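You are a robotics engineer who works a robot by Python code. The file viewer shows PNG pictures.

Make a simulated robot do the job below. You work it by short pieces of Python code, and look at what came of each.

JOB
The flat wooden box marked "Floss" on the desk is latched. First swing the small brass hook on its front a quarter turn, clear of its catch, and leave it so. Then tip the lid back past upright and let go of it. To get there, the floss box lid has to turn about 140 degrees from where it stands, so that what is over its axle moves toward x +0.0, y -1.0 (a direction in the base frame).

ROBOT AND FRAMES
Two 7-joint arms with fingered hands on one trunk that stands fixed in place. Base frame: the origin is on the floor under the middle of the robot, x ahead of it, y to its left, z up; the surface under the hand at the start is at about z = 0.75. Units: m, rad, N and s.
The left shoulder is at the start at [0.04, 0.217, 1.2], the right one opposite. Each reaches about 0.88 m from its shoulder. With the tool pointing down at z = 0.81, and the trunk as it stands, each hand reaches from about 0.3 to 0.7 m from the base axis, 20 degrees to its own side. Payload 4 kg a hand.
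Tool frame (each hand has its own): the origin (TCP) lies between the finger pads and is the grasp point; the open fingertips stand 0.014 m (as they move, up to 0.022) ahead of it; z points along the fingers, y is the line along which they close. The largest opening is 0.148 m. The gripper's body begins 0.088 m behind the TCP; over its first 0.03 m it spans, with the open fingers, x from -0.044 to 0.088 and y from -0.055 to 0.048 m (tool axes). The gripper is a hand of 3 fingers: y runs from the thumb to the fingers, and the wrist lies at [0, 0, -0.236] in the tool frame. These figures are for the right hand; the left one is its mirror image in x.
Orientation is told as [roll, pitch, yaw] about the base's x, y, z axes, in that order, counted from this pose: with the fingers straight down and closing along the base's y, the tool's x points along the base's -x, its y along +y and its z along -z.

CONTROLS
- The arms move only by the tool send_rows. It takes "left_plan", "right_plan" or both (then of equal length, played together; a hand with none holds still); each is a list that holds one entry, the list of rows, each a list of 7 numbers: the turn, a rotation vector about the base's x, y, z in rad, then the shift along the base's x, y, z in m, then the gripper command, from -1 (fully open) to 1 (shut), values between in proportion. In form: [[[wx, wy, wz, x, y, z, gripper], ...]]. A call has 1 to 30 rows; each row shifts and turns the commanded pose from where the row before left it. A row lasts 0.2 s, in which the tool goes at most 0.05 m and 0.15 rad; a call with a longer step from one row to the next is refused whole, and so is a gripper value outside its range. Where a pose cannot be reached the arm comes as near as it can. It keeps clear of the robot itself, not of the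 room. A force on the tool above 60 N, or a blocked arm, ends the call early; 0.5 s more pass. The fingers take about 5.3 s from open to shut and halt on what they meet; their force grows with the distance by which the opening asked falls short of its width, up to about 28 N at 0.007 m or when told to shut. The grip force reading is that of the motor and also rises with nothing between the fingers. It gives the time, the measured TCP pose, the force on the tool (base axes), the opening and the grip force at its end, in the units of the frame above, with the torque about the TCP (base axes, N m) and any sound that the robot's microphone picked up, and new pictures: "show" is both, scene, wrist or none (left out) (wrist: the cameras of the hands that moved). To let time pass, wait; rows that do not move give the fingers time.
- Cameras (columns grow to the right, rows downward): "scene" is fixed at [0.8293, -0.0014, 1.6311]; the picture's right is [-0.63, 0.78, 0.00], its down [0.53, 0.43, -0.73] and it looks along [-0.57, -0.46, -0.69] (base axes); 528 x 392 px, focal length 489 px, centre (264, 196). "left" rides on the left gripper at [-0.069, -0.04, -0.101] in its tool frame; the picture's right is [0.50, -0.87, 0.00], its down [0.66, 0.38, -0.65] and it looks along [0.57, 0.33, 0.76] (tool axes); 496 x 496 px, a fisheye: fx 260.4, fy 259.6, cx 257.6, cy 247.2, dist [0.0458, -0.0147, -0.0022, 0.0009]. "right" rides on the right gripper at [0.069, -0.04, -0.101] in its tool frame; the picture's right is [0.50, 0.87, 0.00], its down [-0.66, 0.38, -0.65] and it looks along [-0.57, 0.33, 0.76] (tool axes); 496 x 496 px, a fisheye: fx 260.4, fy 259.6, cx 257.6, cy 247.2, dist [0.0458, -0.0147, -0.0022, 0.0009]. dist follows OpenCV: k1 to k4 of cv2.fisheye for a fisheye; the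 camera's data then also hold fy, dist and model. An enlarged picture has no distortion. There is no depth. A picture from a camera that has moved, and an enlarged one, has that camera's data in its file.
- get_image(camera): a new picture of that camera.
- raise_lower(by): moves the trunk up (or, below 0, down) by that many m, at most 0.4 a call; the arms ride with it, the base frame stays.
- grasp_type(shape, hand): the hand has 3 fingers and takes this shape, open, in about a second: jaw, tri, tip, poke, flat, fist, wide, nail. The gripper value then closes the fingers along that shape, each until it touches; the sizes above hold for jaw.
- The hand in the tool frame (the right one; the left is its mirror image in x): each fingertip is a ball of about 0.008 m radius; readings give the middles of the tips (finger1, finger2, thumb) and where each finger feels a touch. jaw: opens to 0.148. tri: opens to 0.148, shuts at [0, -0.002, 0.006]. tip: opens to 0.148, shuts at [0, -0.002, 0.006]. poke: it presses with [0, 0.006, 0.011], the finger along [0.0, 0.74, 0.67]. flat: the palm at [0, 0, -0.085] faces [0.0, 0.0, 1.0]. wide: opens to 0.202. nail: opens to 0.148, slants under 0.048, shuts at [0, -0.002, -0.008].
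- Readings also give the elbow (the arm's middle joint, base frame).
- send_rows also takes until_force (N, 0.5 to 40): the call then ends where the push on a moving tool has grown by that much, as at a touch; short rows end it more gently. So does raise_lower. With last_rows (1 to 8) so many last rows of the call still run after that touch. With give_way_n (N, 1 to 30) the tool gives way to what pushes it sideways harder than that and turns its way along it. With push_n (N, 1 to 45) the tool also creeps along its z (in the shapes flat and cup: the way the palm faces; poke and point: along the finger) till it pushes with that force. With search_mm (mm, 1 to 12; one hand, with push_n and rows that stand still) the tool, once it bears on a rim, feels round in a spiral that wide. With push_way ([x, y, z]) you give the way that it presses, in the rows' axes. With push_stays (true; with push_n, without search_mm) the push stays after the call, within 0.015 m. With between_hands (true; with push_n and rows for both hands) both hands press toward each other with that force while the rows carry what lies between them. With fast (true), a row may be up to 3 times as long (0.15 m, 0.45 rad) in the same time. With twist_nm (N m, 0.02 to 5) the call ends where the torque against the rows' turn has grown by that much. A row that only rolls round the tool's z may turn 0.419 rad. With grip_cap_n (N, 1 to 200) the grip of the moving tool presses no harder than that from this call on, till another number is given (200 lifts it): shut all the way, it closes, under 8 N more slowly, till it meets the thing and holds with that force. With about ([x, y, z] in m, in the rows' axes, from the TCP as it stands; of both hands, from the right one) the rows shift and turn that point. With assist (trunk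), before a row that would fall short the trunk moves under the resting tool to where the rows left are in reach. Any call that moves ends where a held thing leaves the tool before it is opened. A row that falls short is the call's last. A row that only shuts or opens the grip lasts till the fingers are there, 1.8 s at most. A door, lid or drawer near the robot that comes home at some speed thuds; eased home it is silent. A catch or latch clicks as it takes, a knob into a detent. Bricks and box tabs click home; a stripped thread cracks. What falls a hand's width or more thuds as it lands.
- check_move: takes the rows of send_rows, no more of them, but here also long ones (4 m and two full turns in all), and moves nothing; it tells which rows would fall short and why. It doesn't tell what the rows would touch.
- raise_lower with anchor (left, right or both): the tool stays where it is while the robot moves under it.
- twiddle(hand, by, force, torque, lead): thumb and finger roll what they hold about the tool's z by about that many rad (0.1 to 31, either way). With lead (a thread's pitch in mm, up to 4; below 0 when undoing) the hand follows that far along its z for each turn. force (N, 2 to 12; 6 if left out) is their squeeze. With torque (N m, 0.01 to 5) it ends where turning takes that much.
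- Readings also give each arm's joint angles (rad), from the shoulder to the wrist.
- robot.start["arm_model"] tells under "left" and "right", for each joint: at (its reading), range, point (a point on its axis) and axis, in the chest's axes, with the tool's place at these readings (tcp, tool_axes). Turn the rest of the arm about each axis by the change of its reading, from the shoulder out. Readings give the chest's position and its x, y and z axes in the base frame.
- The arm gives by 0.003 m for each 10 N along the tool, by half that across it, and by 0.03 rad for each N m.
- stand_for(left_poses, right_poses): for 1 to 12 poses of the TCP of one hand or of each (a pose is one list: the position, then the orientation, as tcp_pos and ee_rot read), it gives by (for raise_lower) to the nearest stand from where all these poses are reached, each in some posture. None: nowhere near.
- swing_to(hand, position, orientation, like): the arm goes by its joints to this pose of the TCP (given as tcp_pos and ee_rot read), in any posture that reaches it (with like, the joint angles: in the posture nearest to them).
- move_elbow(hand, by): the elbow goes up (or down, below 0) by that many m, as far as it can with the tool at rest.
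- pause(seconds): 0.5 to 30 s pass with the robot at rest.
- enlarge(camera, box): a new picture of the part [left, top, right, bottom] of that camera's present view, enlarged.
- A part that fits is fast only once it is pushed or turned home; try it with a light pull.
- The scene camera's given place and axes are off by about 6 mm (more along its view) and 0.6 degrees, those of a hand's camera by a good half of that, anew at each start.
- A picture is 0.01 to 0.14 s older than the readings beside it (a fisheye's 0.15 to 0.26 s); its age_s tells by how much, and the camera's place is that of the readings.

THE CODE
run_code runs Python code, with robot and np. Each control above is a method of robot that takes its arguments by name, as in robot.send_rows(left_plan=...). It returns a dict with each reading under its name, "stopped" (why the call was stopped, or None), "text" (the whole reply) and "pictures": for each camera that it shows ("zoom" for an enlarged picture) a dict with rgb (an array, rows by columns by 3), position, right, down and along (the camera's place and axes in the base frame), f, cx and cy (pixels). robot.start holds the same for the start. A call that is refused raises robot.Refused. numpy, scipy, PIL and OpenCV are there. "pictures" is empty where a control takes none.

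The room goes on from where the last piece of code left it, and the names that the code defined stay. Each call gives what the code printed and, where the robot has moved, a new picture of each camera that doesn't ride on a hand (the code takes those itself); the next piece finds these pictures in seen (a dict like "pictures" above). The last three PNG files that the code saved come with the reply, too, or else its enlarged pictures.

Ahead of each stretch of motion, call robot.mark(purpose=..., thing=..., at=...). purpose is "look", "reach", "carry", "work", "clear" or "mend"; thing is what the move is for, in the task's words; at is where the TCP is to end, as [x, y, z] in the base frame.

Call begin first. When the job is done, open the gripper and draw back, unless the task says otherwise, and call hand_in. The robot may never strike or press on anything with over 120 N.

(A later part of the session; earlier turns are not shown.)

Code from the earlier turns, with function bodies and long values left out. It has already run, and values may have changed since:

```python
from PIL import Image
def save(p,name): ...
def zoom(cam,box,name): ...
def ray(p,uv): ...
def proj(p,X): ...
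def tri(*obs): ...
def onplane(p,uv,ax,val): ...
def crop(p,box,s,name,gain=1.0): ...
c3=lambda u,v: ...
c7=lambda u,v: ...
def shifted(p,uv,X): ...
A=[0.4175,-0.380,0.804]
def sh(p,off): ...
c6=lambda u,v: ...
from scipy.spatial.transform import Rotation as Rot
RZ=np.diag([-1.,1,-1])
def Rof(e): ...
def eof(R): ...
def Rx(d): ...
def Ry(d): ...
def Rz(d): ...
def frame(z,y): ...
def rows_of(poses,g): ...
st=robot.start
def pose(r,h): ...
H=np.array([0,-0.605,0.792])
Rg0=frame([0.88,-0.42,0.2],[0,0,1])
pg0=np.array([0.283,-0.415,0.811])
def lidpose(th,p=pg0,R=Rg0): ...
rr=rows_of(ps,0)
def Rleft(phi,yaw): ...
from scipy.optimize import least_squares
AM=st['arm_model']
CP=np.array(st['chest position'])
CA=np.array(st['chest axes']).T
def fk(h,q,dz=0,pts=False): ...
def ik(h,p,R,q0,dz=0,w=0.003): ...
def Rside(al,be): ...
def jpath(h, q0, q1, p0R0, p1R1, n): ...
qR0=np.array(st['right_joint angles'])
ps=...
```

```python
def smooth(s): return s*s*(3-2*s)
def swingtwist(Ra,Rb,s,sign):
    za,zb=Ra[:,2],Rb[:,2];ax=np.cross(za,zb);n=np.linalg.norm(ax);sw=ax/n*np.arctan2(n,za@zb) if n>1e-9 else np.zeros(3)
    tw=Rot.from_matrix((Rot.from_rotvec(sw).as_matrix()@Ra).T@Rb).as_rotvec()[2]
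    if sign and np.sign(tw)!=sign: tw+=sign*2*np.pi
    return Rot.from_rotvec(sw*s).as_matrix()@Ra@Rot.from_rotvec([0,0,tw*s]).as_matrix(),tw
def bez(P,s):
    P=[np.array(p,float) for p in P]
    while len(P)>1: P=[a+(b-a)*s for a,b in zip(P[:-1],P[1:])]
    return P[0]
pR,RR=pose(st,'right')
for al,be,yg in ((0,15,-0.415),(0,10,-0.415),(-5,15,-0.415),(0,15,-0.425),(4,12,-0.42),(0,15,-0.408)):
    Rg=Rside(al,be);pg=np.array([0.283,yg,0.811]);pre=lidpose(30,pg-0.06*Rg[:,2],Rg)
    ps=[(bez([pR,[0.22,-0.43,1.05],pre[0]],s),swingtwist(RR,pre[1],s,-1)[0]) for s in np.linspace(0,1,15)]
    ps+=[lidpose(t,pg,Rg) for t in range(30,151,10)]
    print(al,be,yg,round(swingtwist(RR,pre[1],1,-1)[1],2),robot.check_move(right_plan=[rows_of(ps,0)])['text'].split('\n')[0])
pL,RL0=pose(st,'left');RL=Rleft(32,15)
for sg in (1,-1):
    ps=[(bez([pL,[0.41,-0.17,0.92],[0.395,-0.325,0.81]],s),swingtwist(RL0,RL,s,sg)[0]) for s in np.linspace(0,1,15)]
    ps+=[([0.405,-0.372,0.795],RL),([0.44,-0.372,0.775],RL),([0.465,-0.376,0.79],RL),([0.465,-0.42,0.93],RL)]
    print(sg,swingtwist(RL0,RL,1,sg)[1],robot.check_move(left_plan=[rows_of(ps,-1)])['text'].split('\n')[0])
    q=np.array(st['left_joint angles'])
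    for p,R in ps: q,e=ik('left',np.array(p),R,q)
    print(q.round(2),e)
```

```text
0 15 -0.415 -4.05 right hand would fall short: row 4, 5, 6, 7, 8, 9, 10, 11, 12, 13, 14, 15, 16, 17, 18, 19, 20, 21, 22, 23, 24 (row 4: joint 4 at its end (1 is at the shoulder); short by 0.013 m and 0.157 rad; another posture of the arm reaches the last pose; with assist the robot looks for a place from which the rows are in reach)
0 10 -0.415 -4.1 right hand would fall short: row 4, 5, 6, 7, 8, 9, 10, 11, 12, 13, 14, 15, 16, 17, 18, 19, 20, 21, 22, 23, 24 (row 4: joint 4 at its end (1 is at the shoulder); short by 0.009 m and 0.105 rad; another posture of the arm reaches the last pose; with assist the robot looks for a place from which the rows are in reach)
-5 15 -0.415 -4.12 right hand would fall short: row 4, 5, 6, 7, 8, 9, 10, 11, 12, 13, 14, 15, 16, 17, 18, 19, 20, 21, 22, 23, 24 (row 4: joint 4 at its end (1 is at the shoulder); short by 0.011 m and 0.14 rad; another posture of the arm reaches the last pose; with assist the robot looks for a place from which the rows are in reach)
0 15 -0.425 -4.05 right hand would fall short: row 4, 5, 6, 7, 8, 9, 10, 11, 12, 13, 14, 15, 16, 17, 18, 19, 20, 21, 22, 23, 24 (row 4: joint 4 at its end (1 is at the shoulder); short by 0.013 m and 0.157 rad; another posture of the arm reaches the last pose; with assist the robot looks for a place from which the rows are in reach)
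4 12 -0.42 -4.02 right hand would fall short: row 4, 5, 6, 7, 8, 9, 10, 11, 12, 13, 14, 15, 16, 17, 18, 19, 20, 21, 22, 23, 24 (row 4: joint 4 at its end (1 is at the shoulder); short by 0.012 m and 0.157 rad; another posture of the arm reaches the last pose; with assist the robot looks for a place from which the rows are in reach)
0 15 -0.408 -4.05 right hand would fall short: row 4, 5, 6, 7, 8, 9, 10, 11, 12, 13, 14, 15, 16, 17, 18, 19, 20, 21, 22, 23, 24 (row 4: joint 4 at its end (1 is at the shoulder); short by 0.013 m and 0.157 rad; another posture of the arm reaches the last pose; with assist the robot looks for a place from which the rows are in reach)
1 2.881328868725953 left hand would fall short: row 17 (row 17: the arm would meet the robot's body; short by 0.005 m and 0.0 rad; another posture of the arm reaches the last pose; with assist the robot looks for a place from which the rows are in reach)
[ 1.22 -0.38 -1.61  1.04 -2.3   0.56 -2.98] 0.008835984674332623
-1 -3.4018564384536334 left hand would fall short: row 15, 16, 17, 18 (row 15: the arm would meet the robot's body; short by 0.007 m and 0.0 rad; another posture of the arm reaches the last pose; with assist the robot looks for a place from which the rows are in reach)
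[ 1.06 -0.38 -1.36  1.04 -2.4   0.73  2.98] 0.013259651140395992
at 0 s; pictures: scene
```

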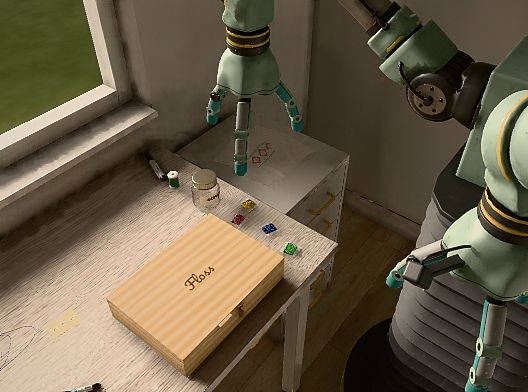

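```python
def Rleft2(phi,yaw,f=2):
    ph=np.radians(phi);R=Rz(yaw)@frame([0,-np.cos(ph),-np.sin(ph)],[0,np.sin(ph),-np.cos(ph)])
    return R@Rz(60 if f==2 else -60)
for f in (2,1):
  for phi,yaw in ((10,0),(10,15),(15,10),(5,10)):
    RL=Rleft2(phi,yaw,f);tt=np.array([0.866*0.037*(1 if f==2 else -1),0.5*0.037,0.014]);o=RL@tt
    ps=[(bez([pL,[0.41,-0.2,0.92],np.array([0.395,-0.335,0.80])-o],s),swingtwist(RL0,RL,s,0)[0]) for s in np.linspace(0,1,15)]
    ps+=[(np.array(p)-o,RL) for p in ([0.405,-0.375,0.79],[0.44,-0.375,0.772],[0.465,-0.38,0.785],[0.465,-0.42,0.93])]
    print(f,phi,yaw,o.round(3),robot.check_move(left_plan=[rows_of(ps,0.25)])['text'].split('\n')[0])
    q=np.array(st['left_joint angles'])
    for p,R in ps[:-1]: q,e=ik('left',np.array(p),R,q)
    print('   ',q.round(2),round(e,4))
for al,be,yg in ((0,15,-0.415),(0,10,-0.415),(-5,15,-0.415),(0,15,-0.425)):
    Rg=Rside(al,be);pg=np.array([0.283,yg,0.811]);pre=lidpose(30,pg-0.06*Rg[:,2],Rg)
    ps=[(bez([pR,[0.27,-0.43,0.92],pre[0]],s),swingtwist(RR,pre[1],s,-1)[0]) for s in np.linspace(0,1,15)]
    ps+=[lidpose(t,pg,Rg) for t in range(30,151,10)]
    print(al,be,yg,robot.check_move(right_plan=[rows_of(ps,0)])['text'].split('\n')[0])
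```

```text
2 10 0 [ 0.    -0.007 -0.039] left hand would fall short: row 17 (row 17: the arm would meet the robot's body; short by 0.029 m and 0.0 rad; another posture of the arm reaches the last pose; with assist the robot looks for a place from which the rows are in reach)
    [ 0.76 -0.38 -1.04  0.57 -1.26  0.76 -2.98] 0.0115
2 10 15 [ 0.002 -0.007 -0.039] every row is in reach
    [ 0.84 -0.28 -1.61  0.82 -2.65 -0.19 -0.55] 0.0
2 15 10 [ 0.001 -0.004 -0.039] every row is in reach
    [ 1.03 -0.33 -1.94  0.78 -2.29 -0.28 -0.49] 0.0001
2 5 10 [ 0.002 -0.011 -0.038] every row is in reach
    [ 0.9  -0.34 -1.83  0.62 -2.41 -0.55 -0.4 ] 0.0001
1 10 0 [-0.    -0.007 -0.039] left hand would fall short: row 16, 17 (row 16: the arm would meet the robot's body; short by 0.005 m and 0.0 rad; another posture of the arm reaches the last pose; with assist the robot looks for a place from which the rows are in reach)
    [ 0.88 -0.38 -1.48  0.47 -0.56  0.71 -1.14] 0.0072
1 10 15 [ 0.002 -0.007 -0.039] every row is in reach
    [ 0.54 -0.38 -0.87  0.82 -1.66  0.48 -0.54] 0.0
1 15 10 [ 0.001 -0.004 -0.039] every row is in reach
    [ 0.63 -0.38 -0.92  0.78 -1.76  0.58 -0.42] 0.0001
1 5 10 [ 0.002 -0.011 -0.038] every row is in reach
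    [ 0.64 -0.38 -0.97  0.62 -1.09  0.61 -1.07] 0.0003
0 15 -0.415 right hand would fall short: row 4, 5, 6, 7, 8, 9, 10, 11, 12, 13, 14, 15, 16, 17, 18, 19, 20, 21, 22, 23, 24 (row 4: joint 4 at its end (1 is at the shoulder); short by 0.021 m and 0.209 rad; another posture of the arm reaches the last pose; with assist the robot looks for a place from which the rows are in reach)
0 10 -0.415 right hand would fall short: row 4, 5, 6, 7, 8, 9, 10, 11, 12, 13, 14, 15, 16, 17, 18, 19, 20, 21, 22, 23 (row 4: joint 4 at its end (1 is at the shoulder); short by 0.016 m and 0.157 rad; another posture of the arm reaches the last pose; with assist the robot looks for a place from which the rows are in reach)
-5 15 -0.415 right hand would fall short: row 4, 5, 6, 7, 8, 9, 10, 11, 12, 13, 14, 15, 16, 17, 18, 19, 20, 21, 22, 23, 24 (row 4: joint 4 at its end (1 is at the shoulder); short by 0.02 m and 0.209 rad; another posture of the arm reaches the last pose; with assist the robot looks for a place from which the rows are in reach)
0 15 -0.425 right hand would fall short: row 4, 5, 6, 7, 8, 9, 10, 11, 12, 13, 14, 15, 16, 17, 18, 19, 20, 21, 22, 23, 24 (row 4: joint 4 at its end (1 is at the shoulder); short by 0.021 m and 0.209 rad; another posture of the arm reaches the last pose; with assist the robot looks for a place from which the rows are in reach)
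at 0 s; pictures: scene
```

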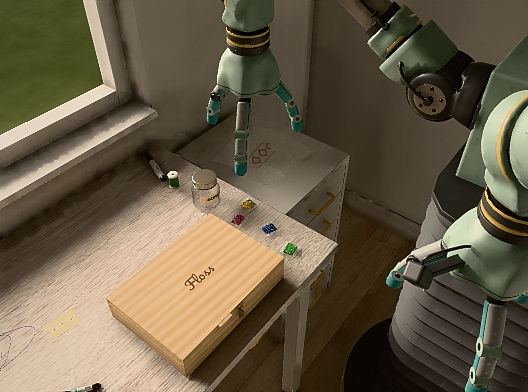

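```python
RL=Rleft2(12,18,2);ttL=np.array([0.866*0.037,0.5*0.037,0.014]);oL=RL@ttL
Rg=Rside(0,13);pg=np.array([0.283,-0.415,0.811]);pre=lidpose(30,pg-0.065*Rg[:,2],Rg)
W0=pR-0.236*RR[:,2];W1=pre[0]-0.236*pre[1][:,2]
def pathR(n,Wm):
    out=[]
    for s in np.linspace(0,1,n+1):
        R=swingtwist(RR,pre[1],s,-1)[0];out.append((bez([W0,Wm,W1],s)+0.236*R[:,2],R))
    return out
def pathL(n): return [(bez([pL,[0.41,-0.17,0.90],np.array([0.396,-0.345,0.793])-oL],s),swingtwist(RL0,RL,s,0)[0]) for s in np.linspace(0,1,n+1)]
for Wm in ([0.25,-0.55,1.1],[0.3,-0.52,1.1],[0.35,-0.48,1.08]):
    ps=pathR(15,Wm);print(np.array([p for p,_ in ps]).round(2).tolist())
    ps+=[lidpose(t,pg,Rg) for t in range(30,151,10)]
    print(Wm,robot.check_move(right_plan=[rows_of(ps,0.1)])['text'].split('\n')[0])
    rr=rows_of(pathR(30,Wm),0.1);rl=rows_of(pathL(30),0.22)
    print(np.linalg.norm(np.array(rr)[:,:3],axis=1).max(),robot.check_move(right_plan=[rr],left_plan=[rl])['text'])
print(pre[0],pathL(1)[-1][0])
```

```text
[[0.34, -0.41, 1.18], [0.35, -0.43, 1.14], [0.37, -0.45, 1.1], [0.38, -0.46, 1.07], [0.39, -0.48, 1.04], [0.39, -0.49, 1.01], [0.39, -0.49, 0.99], [0.39, -0.5, 0.97], [0.39, -0.5, 0.96], [0.38, -0.5, 0.94], [0.36, -0.5, 0.93], [0.34, -0.49, 0.92], [0.32, -0.49, 0.91], [0.29, -0.47, 0.9], [0.26, -0.46, 0.9], [0.22, -0.44, 0.89]]
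[0.25, -0.55, 1.1] every row is in reach
0.14775629137872737 every row is in reach
left fingertips at the last pose, as now bent (base frame): [[0.465, -0.329, 0.871], [0.39, -0.327, 0.751], [0.33, -0.373, 0.871]]
right fingertips at the last pose, as now bent (base frame): [[0.216, -0.401, 0.964], [0.216, -0.524, 0.893], [0.244, -0.403, 0.825]]
[[0.34, -0.41, 1.18], [0.36, -0.42, 1.14], [0.38, -0.44, 1.1], [0.39, -0.45, 1.07], [0.41, -0.46, 1.04], [0.41, -0.47, 1.01], [0.42, -0.48, 0.99], [0.42, -0.48, 0.97], [0.41, -0.49, 0.96], [0.4, -0.49, 0.94], [0.38, -0.49, 0.93], [0.36, -0.48, 0.92], [0.33, -0.48, 0.91], [0.3, -0.47, 0.9], [0.26, -0.46, 0.9], [0.22, -0.44, 0.89]]
[0.3, -0.52, 1.1] every row is in reach
0.14775629137872737 every row is in reach
left fingertips at the last pose, as now bent (base frame): [[0.465, -0.329, 0.871], [0.39, -0.327, 0.751], [0.33, -0.373, 0.871]]
right fingertips at the last pose, as now bent (base frame): [[0.216, -0.401, 0.964], [0.216, -0.524, 0.893], [0.244, -0.403, 0.825]]
[[0.34, -0.41, 1.18], [0.37, -0.42, 1.13], [0.39, -0.43, 1.1], [0.41, -0.44, 1.06], [0.43, -0.45, 1.03], [0.44, -0.46, 1.01], [0.44, -0.46, 0.98], [0.44, -0.47, 0.96], [0.43, -0.47, 0.95], [0.42, -0.47, 0.93], [0.41, -0.47, 0.92], [0.38, -0.47, 0.91], [0.35, -0.46, 0.91], [0.31, -0.46, 0.9], [0.27, -0.45, 0.9], [0.22, -0.44, 0.89]]
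[0.35, -0.48, 1.08] every row is in reach
0.14775629137872737 every row is in reach
left fingertips at the last pose, as now bent (base frame): [[0.465, -0.329, 0.871], [0.39, -0.327, 0.751], [0.33, -0.373, 0.871]]
right fingertips at the last pose, as now bent (base frame): [[0.216, -0.401, 0.964], [0.216, -0.524, 0.893], [0.244, -0.403, 0.825]]
[ 0.21966595 -0.44264426  0.89079162] [ 0.39414499 -0.33929238  0.83210143]
at 0 s; pictures: scene
```

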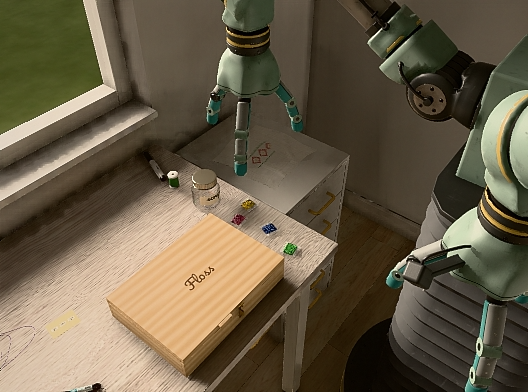

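```python
pre=lidpose(30,pg-0.072*Rg[:,2],Rg);W1=pre[0]-0.236*pre[1][:,2]
Wm=[0.28,-0.53,1.1]
PR=pathR(30,Wm);PL=pathL(30)
print(robot.check_move(right_plan=[rows_of(PR[::2]+[lidpose(t,pg,Rg) for t in range(30,151,10)],0.1)])['text'].split('\n')[0])
gL,gR=0.22,0.1
rr=rows_of(PR,gR);rl=rows_of(PL,gL)
ck=robot.check_move(right_plan=[rr],left_plan=[rl])['text'];assert ck.startswith('every'),ck
robot.mark(purpose='reach',thing='brass hook',at=PL[-1][0].round(3).tolist())
r=robot.send_rows(left_plan=[rl],right_plan=[rr],show='both');print(r['text'])
cmdL=PL[-1];cmdR=PR[-1];print(cmdL[0],eof(cmdL[1]),cmdR[0],eof(cmdR[1]))
def both(name='lr.png'):
    L=robot.get_image(camera='left')['pictures']['left'];R=robot.get_image(camera='right')['pictures']['right']
    Image.fromarray(np.hstack([L['rgb'],R['rgb']])).save(name);return L,R
L1,R1=both()
def tips(r,h):
    p,R=pose(r,h);return p+np.array(r[h+'_fingertips'])@R.T
print(tips(r,'left').round(4),tips(r,'right').round(4))
```

```text
every row is in reach
t: 9.4
left_tcp_pos: [0.3927, -0.3383, 0.8335]
left_ee_rot: [-1.174, -1.007, -0.029]
left_contact_force: [0.7, -0.5, -0.4]
left_wrist_torque: [-0.03, 0.0, -0.01]
left_gripper_width: 0.0582
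left_gripper_force: 0.1
left_shape: jaw
left_fingertips: [[-0.0326, 0.0184, 0.0051], [0.0317, 0.0178, 0.0049], [-0.0004, -0.036, 0.0059]]
left_joint angles: [1.189, -0.251, -2.262, 1.37, -0.616, -0.789, -1.649]
left_elbow: [0.3563, 0.1015, 1.052]
right_tcp_pos: [0.2101, -0.4399, 0.8945]
right_ee_rot: [1.795, 0.519, -1.573]
right_contact_force: [-1.0, 0.0, -0.1]
right_wrist_torque: [0.02, 0.0, -0.01]
right_gripper_width: 0.0664
right_gripper_force: 0.0
right_shape: jaw
right_fingertips: [[0.0369, 0.0212, 0.0058], [-0.0349, 0.021, 0.0059], [0.0005, -0.0415, 0.0056]]
right_joint angles: [-1.033, 0.291, 0.424, 1.995, -2.602, -0.799, -2.178]
right_elbow: [-0.2416, -0.3317, 0.9973]
left joints allow a turn about the tool's z of: [1.571, -4.189]
right joints allow a turn about the tool's z of: [5.585, -1.047]
trunk travel left (down, up): [-0.371, 0.135]
chest position: [0.0017, -0.0024, 1.1983]
chest axes: [[1.0, 0.0, -0.0017], [0.0, 1.0, 0.002], [0.0017, -0.002, 1.0]]
[ 0.39414499 -0.33929238  0.83210143] [-1.16882987 -1.01050565 -0.03149689] [ 0.21284536 -0.44185694  0.88942792] [ 1.79768913  0.52359878 -1.57079633]
[[ 0.4262 -0.3369  0.8509]
 [ 0.3913 -0.3359  0.7969]
 [ 0.3662 -0.3569  0.8504]] [[ 0.2111 -0.4188  0.9319]
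 [ 0.2111 -0.481   0.8961]
 [ 0.2248 -0.42    0.8607]]
at 9 s; pictures: scene, lr.png
```

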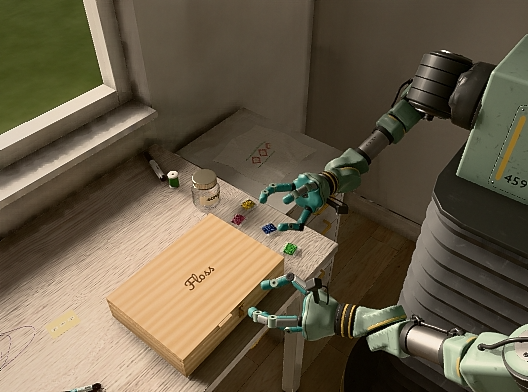

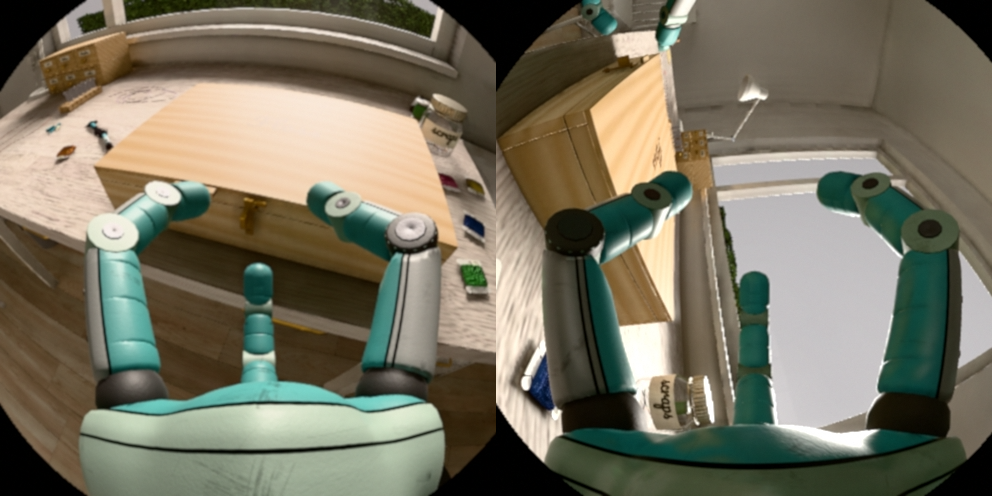

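```python
a1=zoom('left',[190,175,330,315],'a1.png')
a2=zoom('right',[75,0,175,100],'a2.png')
a3=zoom('scene',[215,270,315,345],'a3.png')
T=tips(r,'left')
for p in (a1,a2,a3):
    print([proj(p,X).round(1).tolist() for X in (T[1],A,[0.4173,-0.37,0.7961],[0.4149,-0.379,0.7714],[0.4398,-0.378,0.8064])],p['position'])
```

```text
[[250.6, 358.1], [193.1, 128.2], [179.1, 189.1], [207.5, 234.6], [87.1, 102.6]] [ 0.3694 -0.2595  0.9312]
[[372.2, 251.7], [428.7, 349.1], [410.9, 330.7], [379.4, 348.1], [436.7, 342.0]] [ 0.1207 -0.3507  0.8743]
[[294.9, 217.3], [161.6, 190.5], [182.4, 216.0], [170.0, 235.4], [127.0, 229.1]] [ 8.2930e-01 -1.4000e-03  1.6311e+00]
at 9 s; pictures: a1.png, a2.png, a3.png
```

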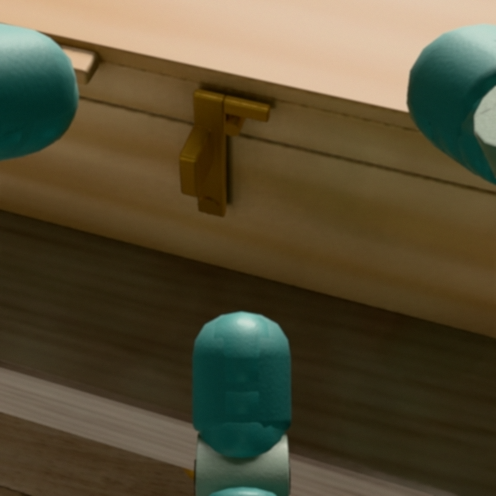

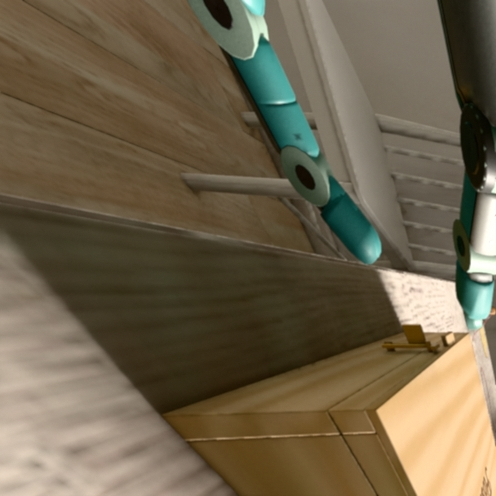

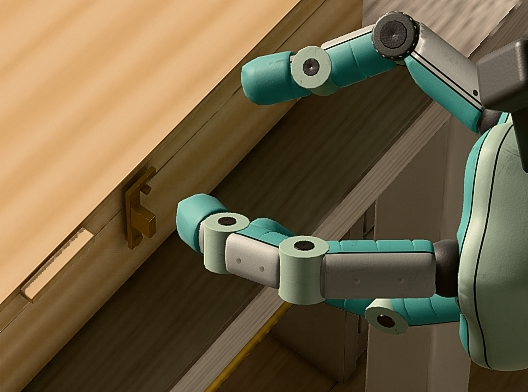

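```python
def zoom_at(cam,X,half,name,full=None):
    full=full or robot.get_image(camera=cam)['pictures'][cam]
    c=proj(full,X);h,w=full['rgb'].shape[:2]
    l=int(np.clip(c[0]-half,0,w-2*half));t=int(np.clip(c[1]-half,0,h-2*half))
    return zoom(cam,[l,t,l+2*half,t+2*half],name)
b2=zoom_at('right',[0.405,-0.362,0.792],30,'b2.png');crop(b2,(0,0,496,496),2,'b2.png',1.4)
b1=zoom_at('left',[0.412,-0.375,0.795],42,'b1.png');crop(b1,(0,0,496,496),2,'b1.png',1.6)
print(b1['f'],b2['f'],a1['f'])
```

```text
1494.4 793.2 878.8
at 9 s; pictures: b2.png, b1.png
```

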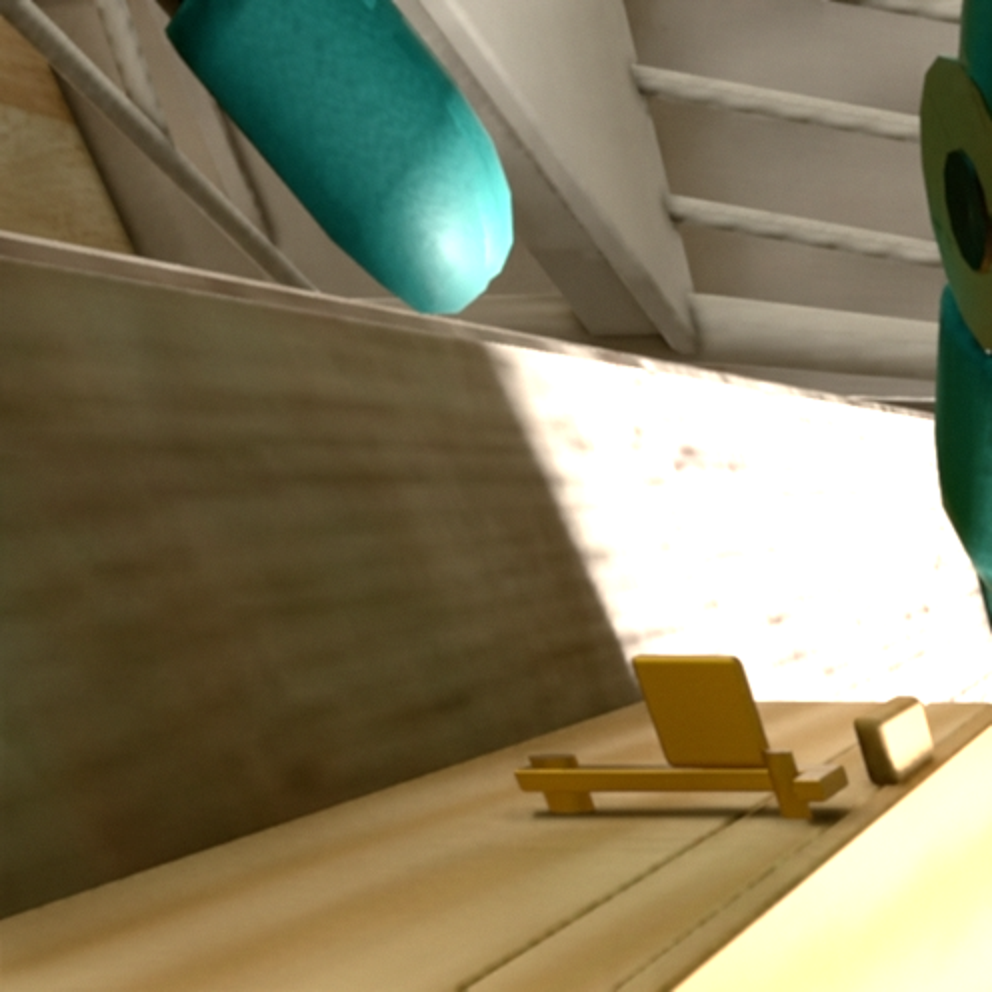

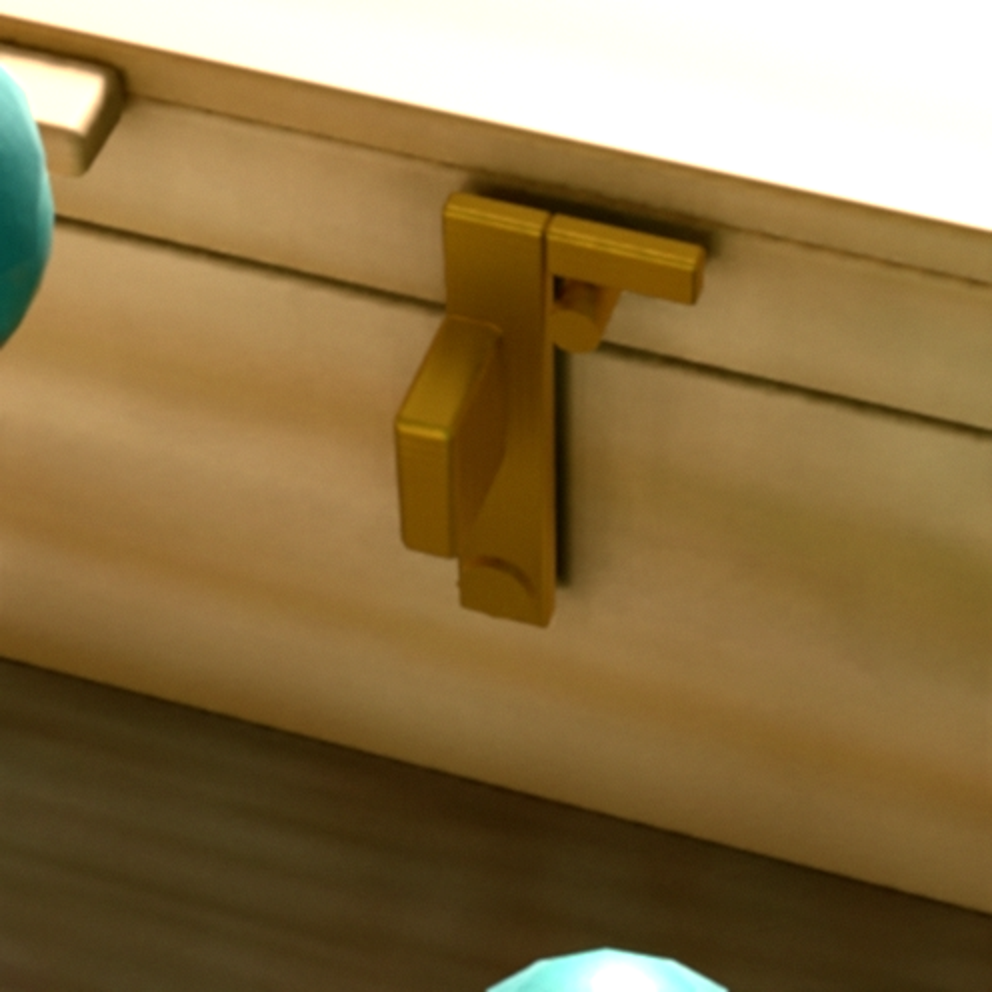

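```python
h2=lambda u,v:(u/2-0.25,v/2-0.25)
def ballc(p,uvs,X0,rad=0.0085):
    o=p['position'];D=np.linalg.norm(X0-o);ds=np.array([ray(p,uv)[1] for uv in uvs])
    f=lambda c: np.linalg.norm(np.cross(ds,ray(p,c)[1]),axis=1)*D-rad
    s=least_squares(lambda c:1000*f(c),np.mean(uvs,axis=0)*0.5+0.5*proj(p,X0));return s.x,s.fun.round(1)
cR,e=ballc(b2,[h2(*x) for x in [(490,145),(505,185),(513,240),(490,285),(450,314),(420,310),(350,260)]],T[1]);print(cR,e,proj(b2,T[1]))
cL,e=ballc(a1,[(193,360),(200,330),(220,315),(242,312),(268,318),(285,337),(291,362)],T[1]);print(cL,e,proj(a1,T[1]))
print('tip',tri((b2,cR),(a1,cL)),T[1])
b2s,oR1=shifted(b2,cR,T[1]);a1s,oL1=shifted(a1,cL,T[1]);b1s=sh(b1,oL1);a2s=sh(a2,oR1);print(oR1,oL1)
P={'pad top -x':((449,432),(738,656)),'pad bot -x':((451,558),(633,657)),'nose end top':((699,260),(806,781)),'arm bot -x':((548,627),(514,771)),
'pivot':((505,592),(552,756)),'pin':((575,330),(777,753)),'tab top':((82,133),(874,719)),'tab bot':((82,176),(853,720))}
for k,(l,rr_) in P.items(): print(k,tri((b1s,h2(*l)),(b2s,h2(*rr_))),tri((b1,h2(*l)),(b2,h2(*rr_))))
```

```text
[200.31010569  88.0117513 ] [ 0.5  0.3  0.1 -0.7  0.1  0.3  0.5] [231.38302641 121.71810476]
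[241.3832108 358.5519048] [ 0.   0.4  0.  -0.3  0.   0.1  0.3] [250.55931258 358.13342534]
tip (array([ 0.3925, -0.3339,  0.7946]), [0.0025, 0.0025]) [ 0.39130539 -0.33589875  0.79692092]
[ 0.00117092 -0.00395578  0.0030018 ] [-1.51598929e-03 -5.58422751e-04  5.09522065e-05]
pad top -x (array([ 0.4115, -0.3697,  0.8082]), [0.0006, 0.0006]) (array([ 0.4128, -0.3676,  0.8063]), [0.0017, 0.0017])
pad bot -x (array([ 0.412 , -0.3701,  0.7963]), [0.0003, 0.0003]) (array([ 0.4133, -0.368 ,  0.7943]), [0.0021, 0.0021])
nose end top (array([ 0.4002, -0.3804,  0.8144]), [0.0001, 0.0001]) (array([ 0.4015, -0.3783,  0.8126]), [0.0022, 0.0022])
arm bot -x (array([ 0.4095, -0.3802,  0.7788]), [0.0001, 0.0001]) (array([ 0.4108, -0.3783,  0.7766]), [0.0023, 0.0023])
pivot (array([ 0.412 , -0.379 ,  0.7829]), [0.0002, 0.0002]) (array([ 0.4133, -0.3771,  0.7808]), [0.0022, 0.0022])
pin (array([ 0.4067, -0.378 ,  0.8101]), [0.0008, 0.0008]) (array([ 0.408 , -0.3759,  0.8082]), [0.0016, 0.0016])
tab top (array([ 0.4361, -0.3772,  0.8172]), [0.0006, 0.0006]) (array([ 0.4374, -0.375 ,  0.8155]), [0.0018, 0.0018])
tab bot (array([ 0.4365, -0.3772,  0.8142]), [0.0008, 0.0008]) (array([ 0.4378, -0.375 ,  0.8125]), [0.0016, 0.0016])
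at 9 s; pictures: none, as the robot has not moved
```

```python
def onpl(p,uv,X,n):
    o,d=ray(p,uv);return (o+d*((np.array(X)-o)@n)/(d@n)).round(4)
n=Rz(18)@np.array([1.,0,0])
print('knuckles',onpl(a2s,(305,176),T[1]-0.009*n,n)+0.009*n-T[1],onpl(a2s,(217,8),T[1]-0.010*n,n)+0.01*n-T[1])
print('front y',onplane(b2s,h2(797,817),0,0.4067),onplane(b2s,h2(572,812),0,0.4125),onplane(b2s,h2(885,784),0,0.436))
for nm,uv in (('top',(378,410)),('plate',(364,410)),('seam',(329,411)),('bottom',(164,413))): print(nm,onplane(a2s,uv,0,0.256),onplane(a2,uv,0,0.256))
for nm,uv in (('top',(800,190)),('plate',(800,245)),('seam',(800,388)),('bottom',(800,862)),('top',(200,58)),('seam',(200,248))): print(nm,onplane(b1s,h2(*uv),1,-0.384))
print('desk edge',onplane(a1s,(100,425),2,0.75),onplane(a2s,(100,205),2,0.75))
L1s=sh(L1,oL1)
print('corners',[onplane(L1s,uv,2,0.82) for uv in ((95,167),(197,83),(412,117),(457,248))])
print('corner',tri((L1s,(457,248)),(a2s,(378,410))),tri((L1,(457,248)),(a2,(378,410))))
a4=zoom('right',[60,250,240,440],'a4.png')
```

```text
knuckles [-0.00644588  0.01977991 -0.00952092] [-0.01679482  0.05158892 -0.01102092]
front y [ 0.4067 -0.3845  0.8106] [ 0.4125 -0.3845  0.7827] [ 0.436  -0.3842  0.8166]
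top [ 0.256  -0.3847  0.8211] [ 0.256  -0.381   0.8176]
plate [ 0.256  -0.3846  0.8165] [ 0.256  -0.3809  0.8129]
seam [ 0.256  -0.3845  0.805 ] [ 0.256  -0.3808  0.8013]
bottom [ 0.256  -0.3835  0.7561] [ 0.256  -0.3798  0.752 ]
top [ 0.3955 -0.384   0.8176]
plate [ 0.3953 -0.384   0.8136]
seam [ 0.3946 -0.384   0.8022]
bottom [ 0.3918 -0.384   0.7543]
top [ 0.4316 -0.384   0.8177]
seam [ 0.4334 -0.384   0.8023]
desk edge [ 0.4246 -0.3361  0.75  ] [ 0.3022 -0.3374  0.75  ]
corners [array([ 0.5535, -0.3804,  0.82  ]), array([ 0.5624, -0.5899,  0.82  ]), array([ 0.2734, -0.5937,  0.82  ]), array([ 0.2691, -0.3803,  0.82  ])]
corner (array([ 0.2653, -0.386 ,  0.8164]), [0.0012, 0.0012]) (array([ 0.2662, -0.3841,  0.8143]), [0.0012, 0.0012])
at 9 s; pictures: a4.png
```

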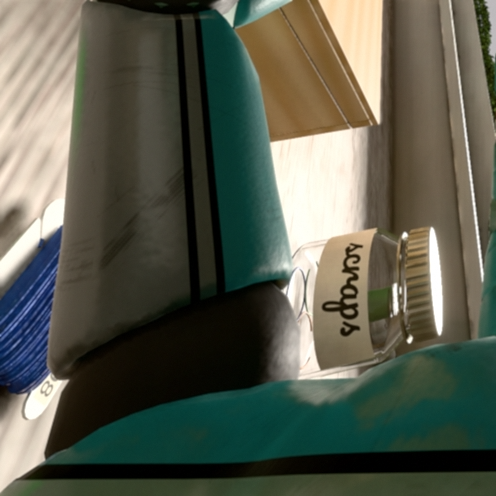

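```python
tipT=np.array(r['left_fingertips'][1])
def tipL(r): p,R=pose(r,'left');return p+R@tipT
def shiftrows(pts,g): return [[0,0,0,*map(float,np.array(b)-np.array(a)),float(g)] for a,b in zip(pts[:-1],pts[1:])]
def brief(r,h):
    print('stopped',r['stopped'],'t',r['t'],{k:r[h+'_'+k] for k in('tcp_pos','ee_rot','contact_force','wrist_torque','gripper_width','gripper_force','joint angles')})
    print([l for l in r['text'].split('\n') if not l.startswith(('left_','right_','chest','trunk','t:','left joints','right joints')) or 'touch' in l])
t0=tipL(r);goal=np.array([0.398,-0.3705,0.8003]);tcpoff=pose(r,'left')[0]-t0
pts=[bez([t0,[0.396,-0.355,0.8],goal],1-(1-s)**1.6) for s in np.linspace(0,1,6)]
robot.mark(purpose='reach',thing='brass hook',at=(goal+tcpoff).round(3).tolist())
r=robot.send_rows(left_plan=[shiftrows(pts,gL)]);brief(r,'left');print(tipL(r))
b2=zoom_at('right',[0.405,-0.368,0.798],30,'b2.png');crop(b2,(0,0,496,496),1,'b2.png',1.4)
b1=zoom_at('left',[0.412,-0.375,0.8],60,'b1.png');crop(b1,(0,0,496,496),1,'b1.png',1.6)
```

```text
stopped None t 10.8 {'tcp_pos': [0.3992, -0.3711, 0.8355], 'ee_rot': [-1.174, -1.007, -0.029], 'contact_force': [-0.3, -0.8, -0.3], 'wrist_torque': [-0.02, 0.01, 0.01], 'gripper_width': 0.0582, 'gripper_force': 0.1, 'joint angles': [1.101, -0.288, -2.131, 1.23, -0.681, -0.625, -1.778]}
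[]
[ 0.39780539 -0.36869875  0.79892092]
at 11 s; pictures: scene, b2.png, b1.png
```

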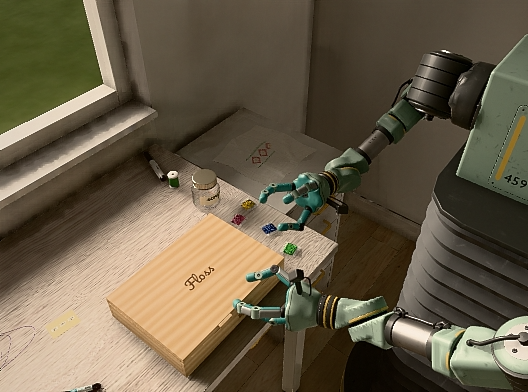

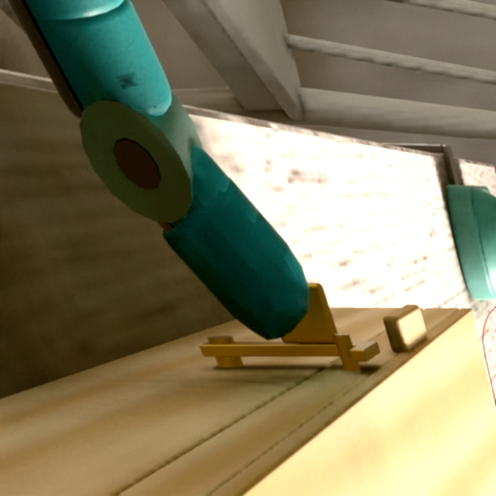

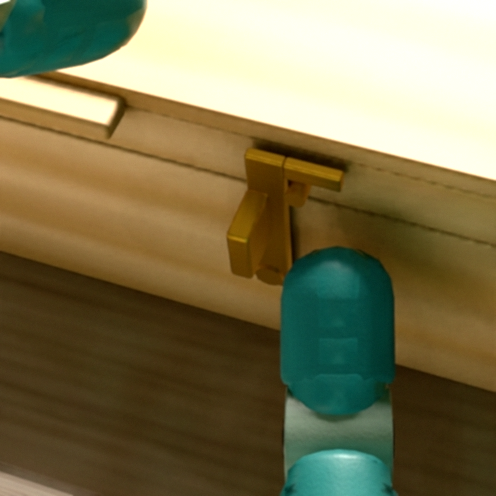

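```python
t=tipL(r)
cR,e=ballc(b2,[(290,250),(302,268),(308,290),(306,312),(292,331),(275,339),(255,332),(232,315)],t);print(cR,e,proj(sh(b2,oR1),t))
cL,e=ballc(b1,[(281,305),(285,280),(300,260),(336,247),(365,253),(385,272),(395,300)],t);print(cL,e,proj(sh(b1,oL1),t))
b2s,oR2=shifted(b2,cR,t);b1s,oL2=shifted(b1,cL,t);print(oR2,oL2)
P={'pad top -x':((248,241),(321,284)),'nose end top':((342,178),(358,351)),'pin':((295,198),(342,335)),'tab top':((108,124),(395,317)),'pivot':((271,276),(219,337))}
for k,(l,rr_) in P.items(): print(k,tri((b1s,l),(b2s,rr_)))
```

```text
[261.35056445 283.06151498] [ 0.7  0.6  0.2 -0.4 -0.5  0.4  0.4  0.7] [259.19674382 277.03933141]
[337.53504054 301.99721342] [ 0.1  0.2  0.1 -0.2  0.   0.   0.2] [319.79121472 307.22357273]
[ 0.00072999 -0.00299011  0.00313729] [ 0.00084919  0.0009125  -0.0003657 ]
pad top -x (array([ 0.4122, -0.3697,  0.8074]), [0.0001, 0.0001])
nose end top (array([ 0.401 , -0.3803,  0.8135]), [0.0005, 0.0005])
pin (array([ 0.4076, -0.3779,  0.8095]), [0.0001, 0.0001])
tab top (array([ 0.4368, -0.3771,  0.8166]), [0.0003, 0.0003])
pivot (array([ 0.4133, -0.3791,  0.7816]), [0.0006, 0.0006])
at 11 s; pictures: none, as the robot has not moved
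```

```python
PV=np.array([0.4133,0,0.782])
def hookpt(a):
    s=np.radians(a);rho=0.0175+0.002*min(a/60,1);tg=-0.0098-0.001*a/90;y=-0.3705-0.002*np.clip((a-15)/30,0,1)
    return PV+np.array([rho*np.sin(s)+tg*np.cos(s),y,rho*np.cos(s)-tg*np.sin(s)])
pts=[tipL(r)]+[hookpt(a) for a in np.linspace(0,86,10)]
rl=shiftrows(pts,gL);ck=robot.check_move(left_plan=[rl])['text'];assert ck.startswith('every'),ck
robot.mark(purpose='work',thing='brass hook',at=(pts[-1]+tcpoff).round(3).tolist())
r=robot.send_rows(left_plan=[rl],until_force=6);brief(r,'left');print(tipL(r),pts[-1])
b2=zoom_at('right',[0.42,-0.37,0.79],30,'b2.png');crop(b2,(0,0,496,496),1,'b2.png',1.4)
b1=zoom_at('left',[0.428,-0.378,0.793],60,'b1.png');crop(b1,(0,0,496,496),2,'b1.png',1.6)
b3=zoom('scene',[205,275,275,345],'b3.png')
```

```text
stopped None t 13.3 {'tcp_pos': [0.4334, -0.3759, 0.8311], 'ee_rot': [-1.174, -1.007, -0.029], 'contact_force': [-0.7, -0.3, 0.2], 'wrist_torque': [0.01, -0.02, 0.02], 'gripper_width': 0.0587, 'gripper_force': 0.2, 'joint angles': [1.044, -0.284, -2.026, 1.068, -0.946, -0.445, -1.689]}
[]
[ 0.43200539 -0.37349875  0.79452092] [ 0.43200223 -0.3725      0.79408961]
at 13 s; pictures: scene, b2.png, b1.png, b3.png
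```

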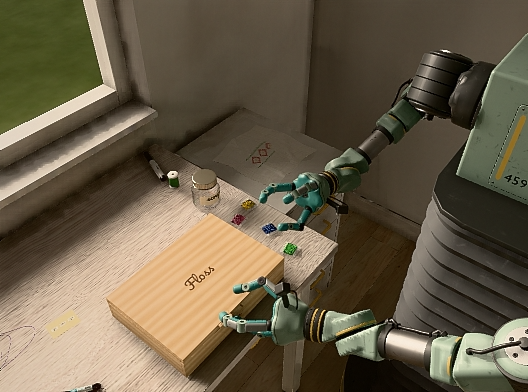

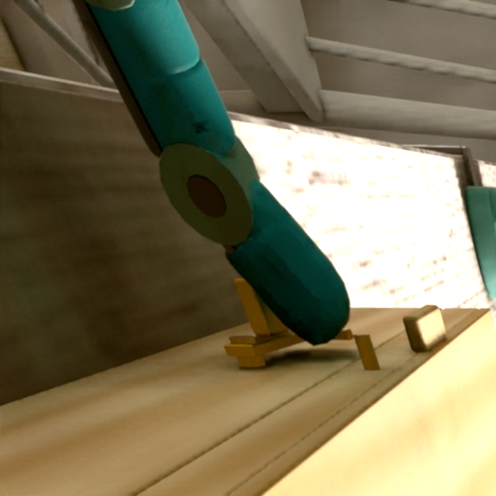

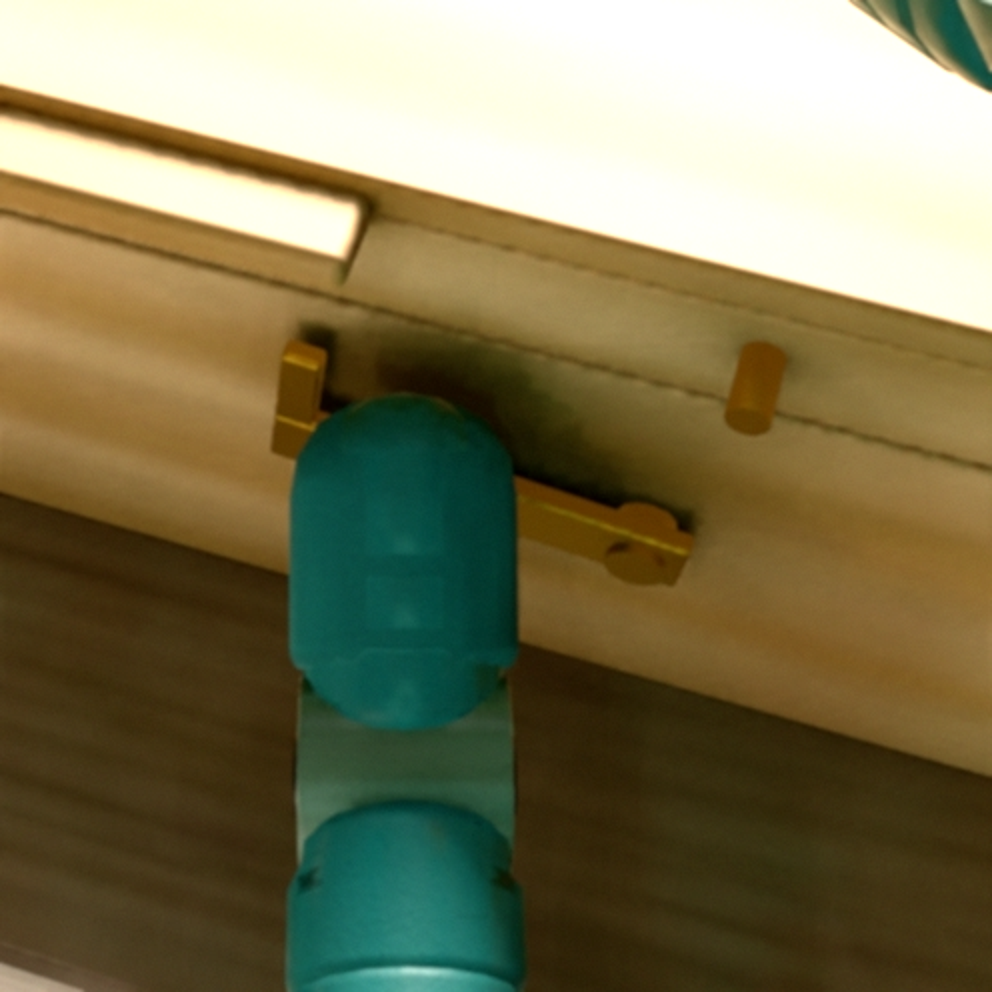

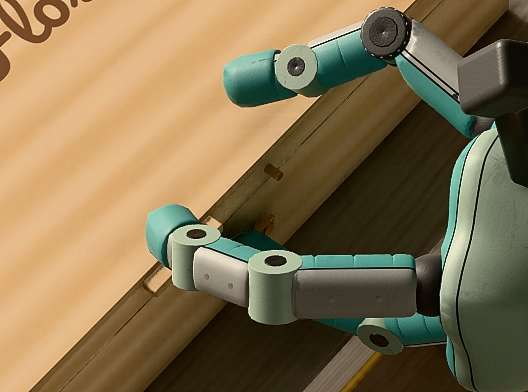

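```python
t=tipL(r)
cL,e=ballc(b1,[h2(*x) for x in [(291,500),(300,455),(335,412),(400,394),(460,408),(500,443),(516,500)]],t);print(e)
b1s,oL3=shifted(b1,cL,t);print(oL3)
def ang(p,a,b,y):
    A_,B_=onplane(p,h2(*a),1,y),onplane(p,h2(*b),1,y);d=B_-A_;return A_,B_,np.degrees(np.arctan2(d[0],d[2]))
print('arm low edge',ang(b1s,(674,587),(272,451),-0.380))
print('arm top edge',ang(b1s,(686,554),(277,418),-0.380))
print('seam',ang(b1s,(990,467),(5,212),-0.384))
print('pin',onplane(b1s,h2(748,415),1,-0.378),'tab',onplane(b1s,h2(345,262),1,-0.3772),onplane(b1s,h2(341,284),1,-0.3772),'nose',onplane(b1s,h2(282,360),1,-0.380))
```

```text
[-0.   0.1  0.1 -0.2 -0.1  0.2  0.1]
[-0.00197331 -0.00017468 -0.00024569]
arm low edge (array([ 0.411 , -0.38  ,  0.7818]), array([ 0.4454, -0.38  ,  0.7854]), np.float64(84.0256767135195))
arm top edge (array([ 0.4107, -0.38  ,  0.7874]), array([ 0.4447, -0.38  ,  0.7908]), np.float64(84.28940686250043))
seam (array([ 0.3913, -0.384 ,  0.8041]), array([ 0.4683, -0.384 ,  0.8033]), np.float64(90.59525940849845))
pin [ 0.4087 -0.378   0.8114] tab [ 0.4375 -0.3772  0.818 ] [ 0.4378 -0.3772  0.8153] nose [ 0.4439 -0.38    0.7994]
at 13 s; pictures: none, as the robot has not moved
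```

```python
t=tipL(r)
robot.mark(purpose='work',thing='brass hook',at=(t+[0.001,0,-0.0023]+tcpoff).round(3).tolist())
r=robot.send_rows(left_plan=[shiftrows([t,t+[0.001,0,-0.0023]],gL)],until_force=5);brief(r,'left');t=tipL(r);print(t)
pts=[t,[0.437,-0.3685,0.796],[0.447,-0.367,0.799],[0.456,-0.3685,0.8005],[0.459,-0.373,0.801]]
rl=shiftrows(pts,gL);ck=robot.check_move(left_plan=[rl])['text'];assert ck.startswith('every'),ck
robot.mark(purpose='reach',thing='floss box lid',at=(pts[-1]+tcpoff).round(3).tolist())
r=robot.send_rows(left_plan=[rl],until_force=4);brief(r,'left');print(tipL(r))
b2=zoom_at('right',[0.45,-0.375,0.80],18,'b2.png');crop(b2,(0,0,496,496),2,'b2.png',1.4)
b1=zoom_at('left',[0.44,-0.378,0.797],65,'b1.png');crop(b1,(0,0,496,496),2,'b1.png',1.6)
```

```text
stopped None t 14.3 {'tcp_pos': [0.4357, -0.3761, 0.8284], 'ee_rot': [-1.174, -1.007, -0.029], 'contact_force': [0.3, 1.2, 0.1], 'wrist_torque': [0.04, 0.0, 0.0], 'gripper_width': 0.0581, 'gripper_force': 0.1, 'joint angles': [1.037, -0.286, -2.025, 1.054, -0.97, -0.438, -1.672]}
['left_touch: [-, [0.0418, 0.0226, 0.0052], -]']
[ 0.43430539 -0.37369875  0.79182092]
stopped None t 16.3 {'tcp_pos': [0.46, -0.3753, 0.8356], 'ee_rot': [-1.174, -1.007, -0.029], 'contact_force': [-0.2, -0.1, 0.0], 'wrist_torque': [0.0, -0.01, -0.02], 'gripper_width': 0.058, 'gripper_force': 0.1, 'joint angles': [1.051, -0.29, -1.988, 0.984, -1.14, -0.367, -1.536]}
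[]
[ 0.45860539 -0.37289875  0.79902092]
at 16 s; pictures: scene, b2.png, b1.png
```

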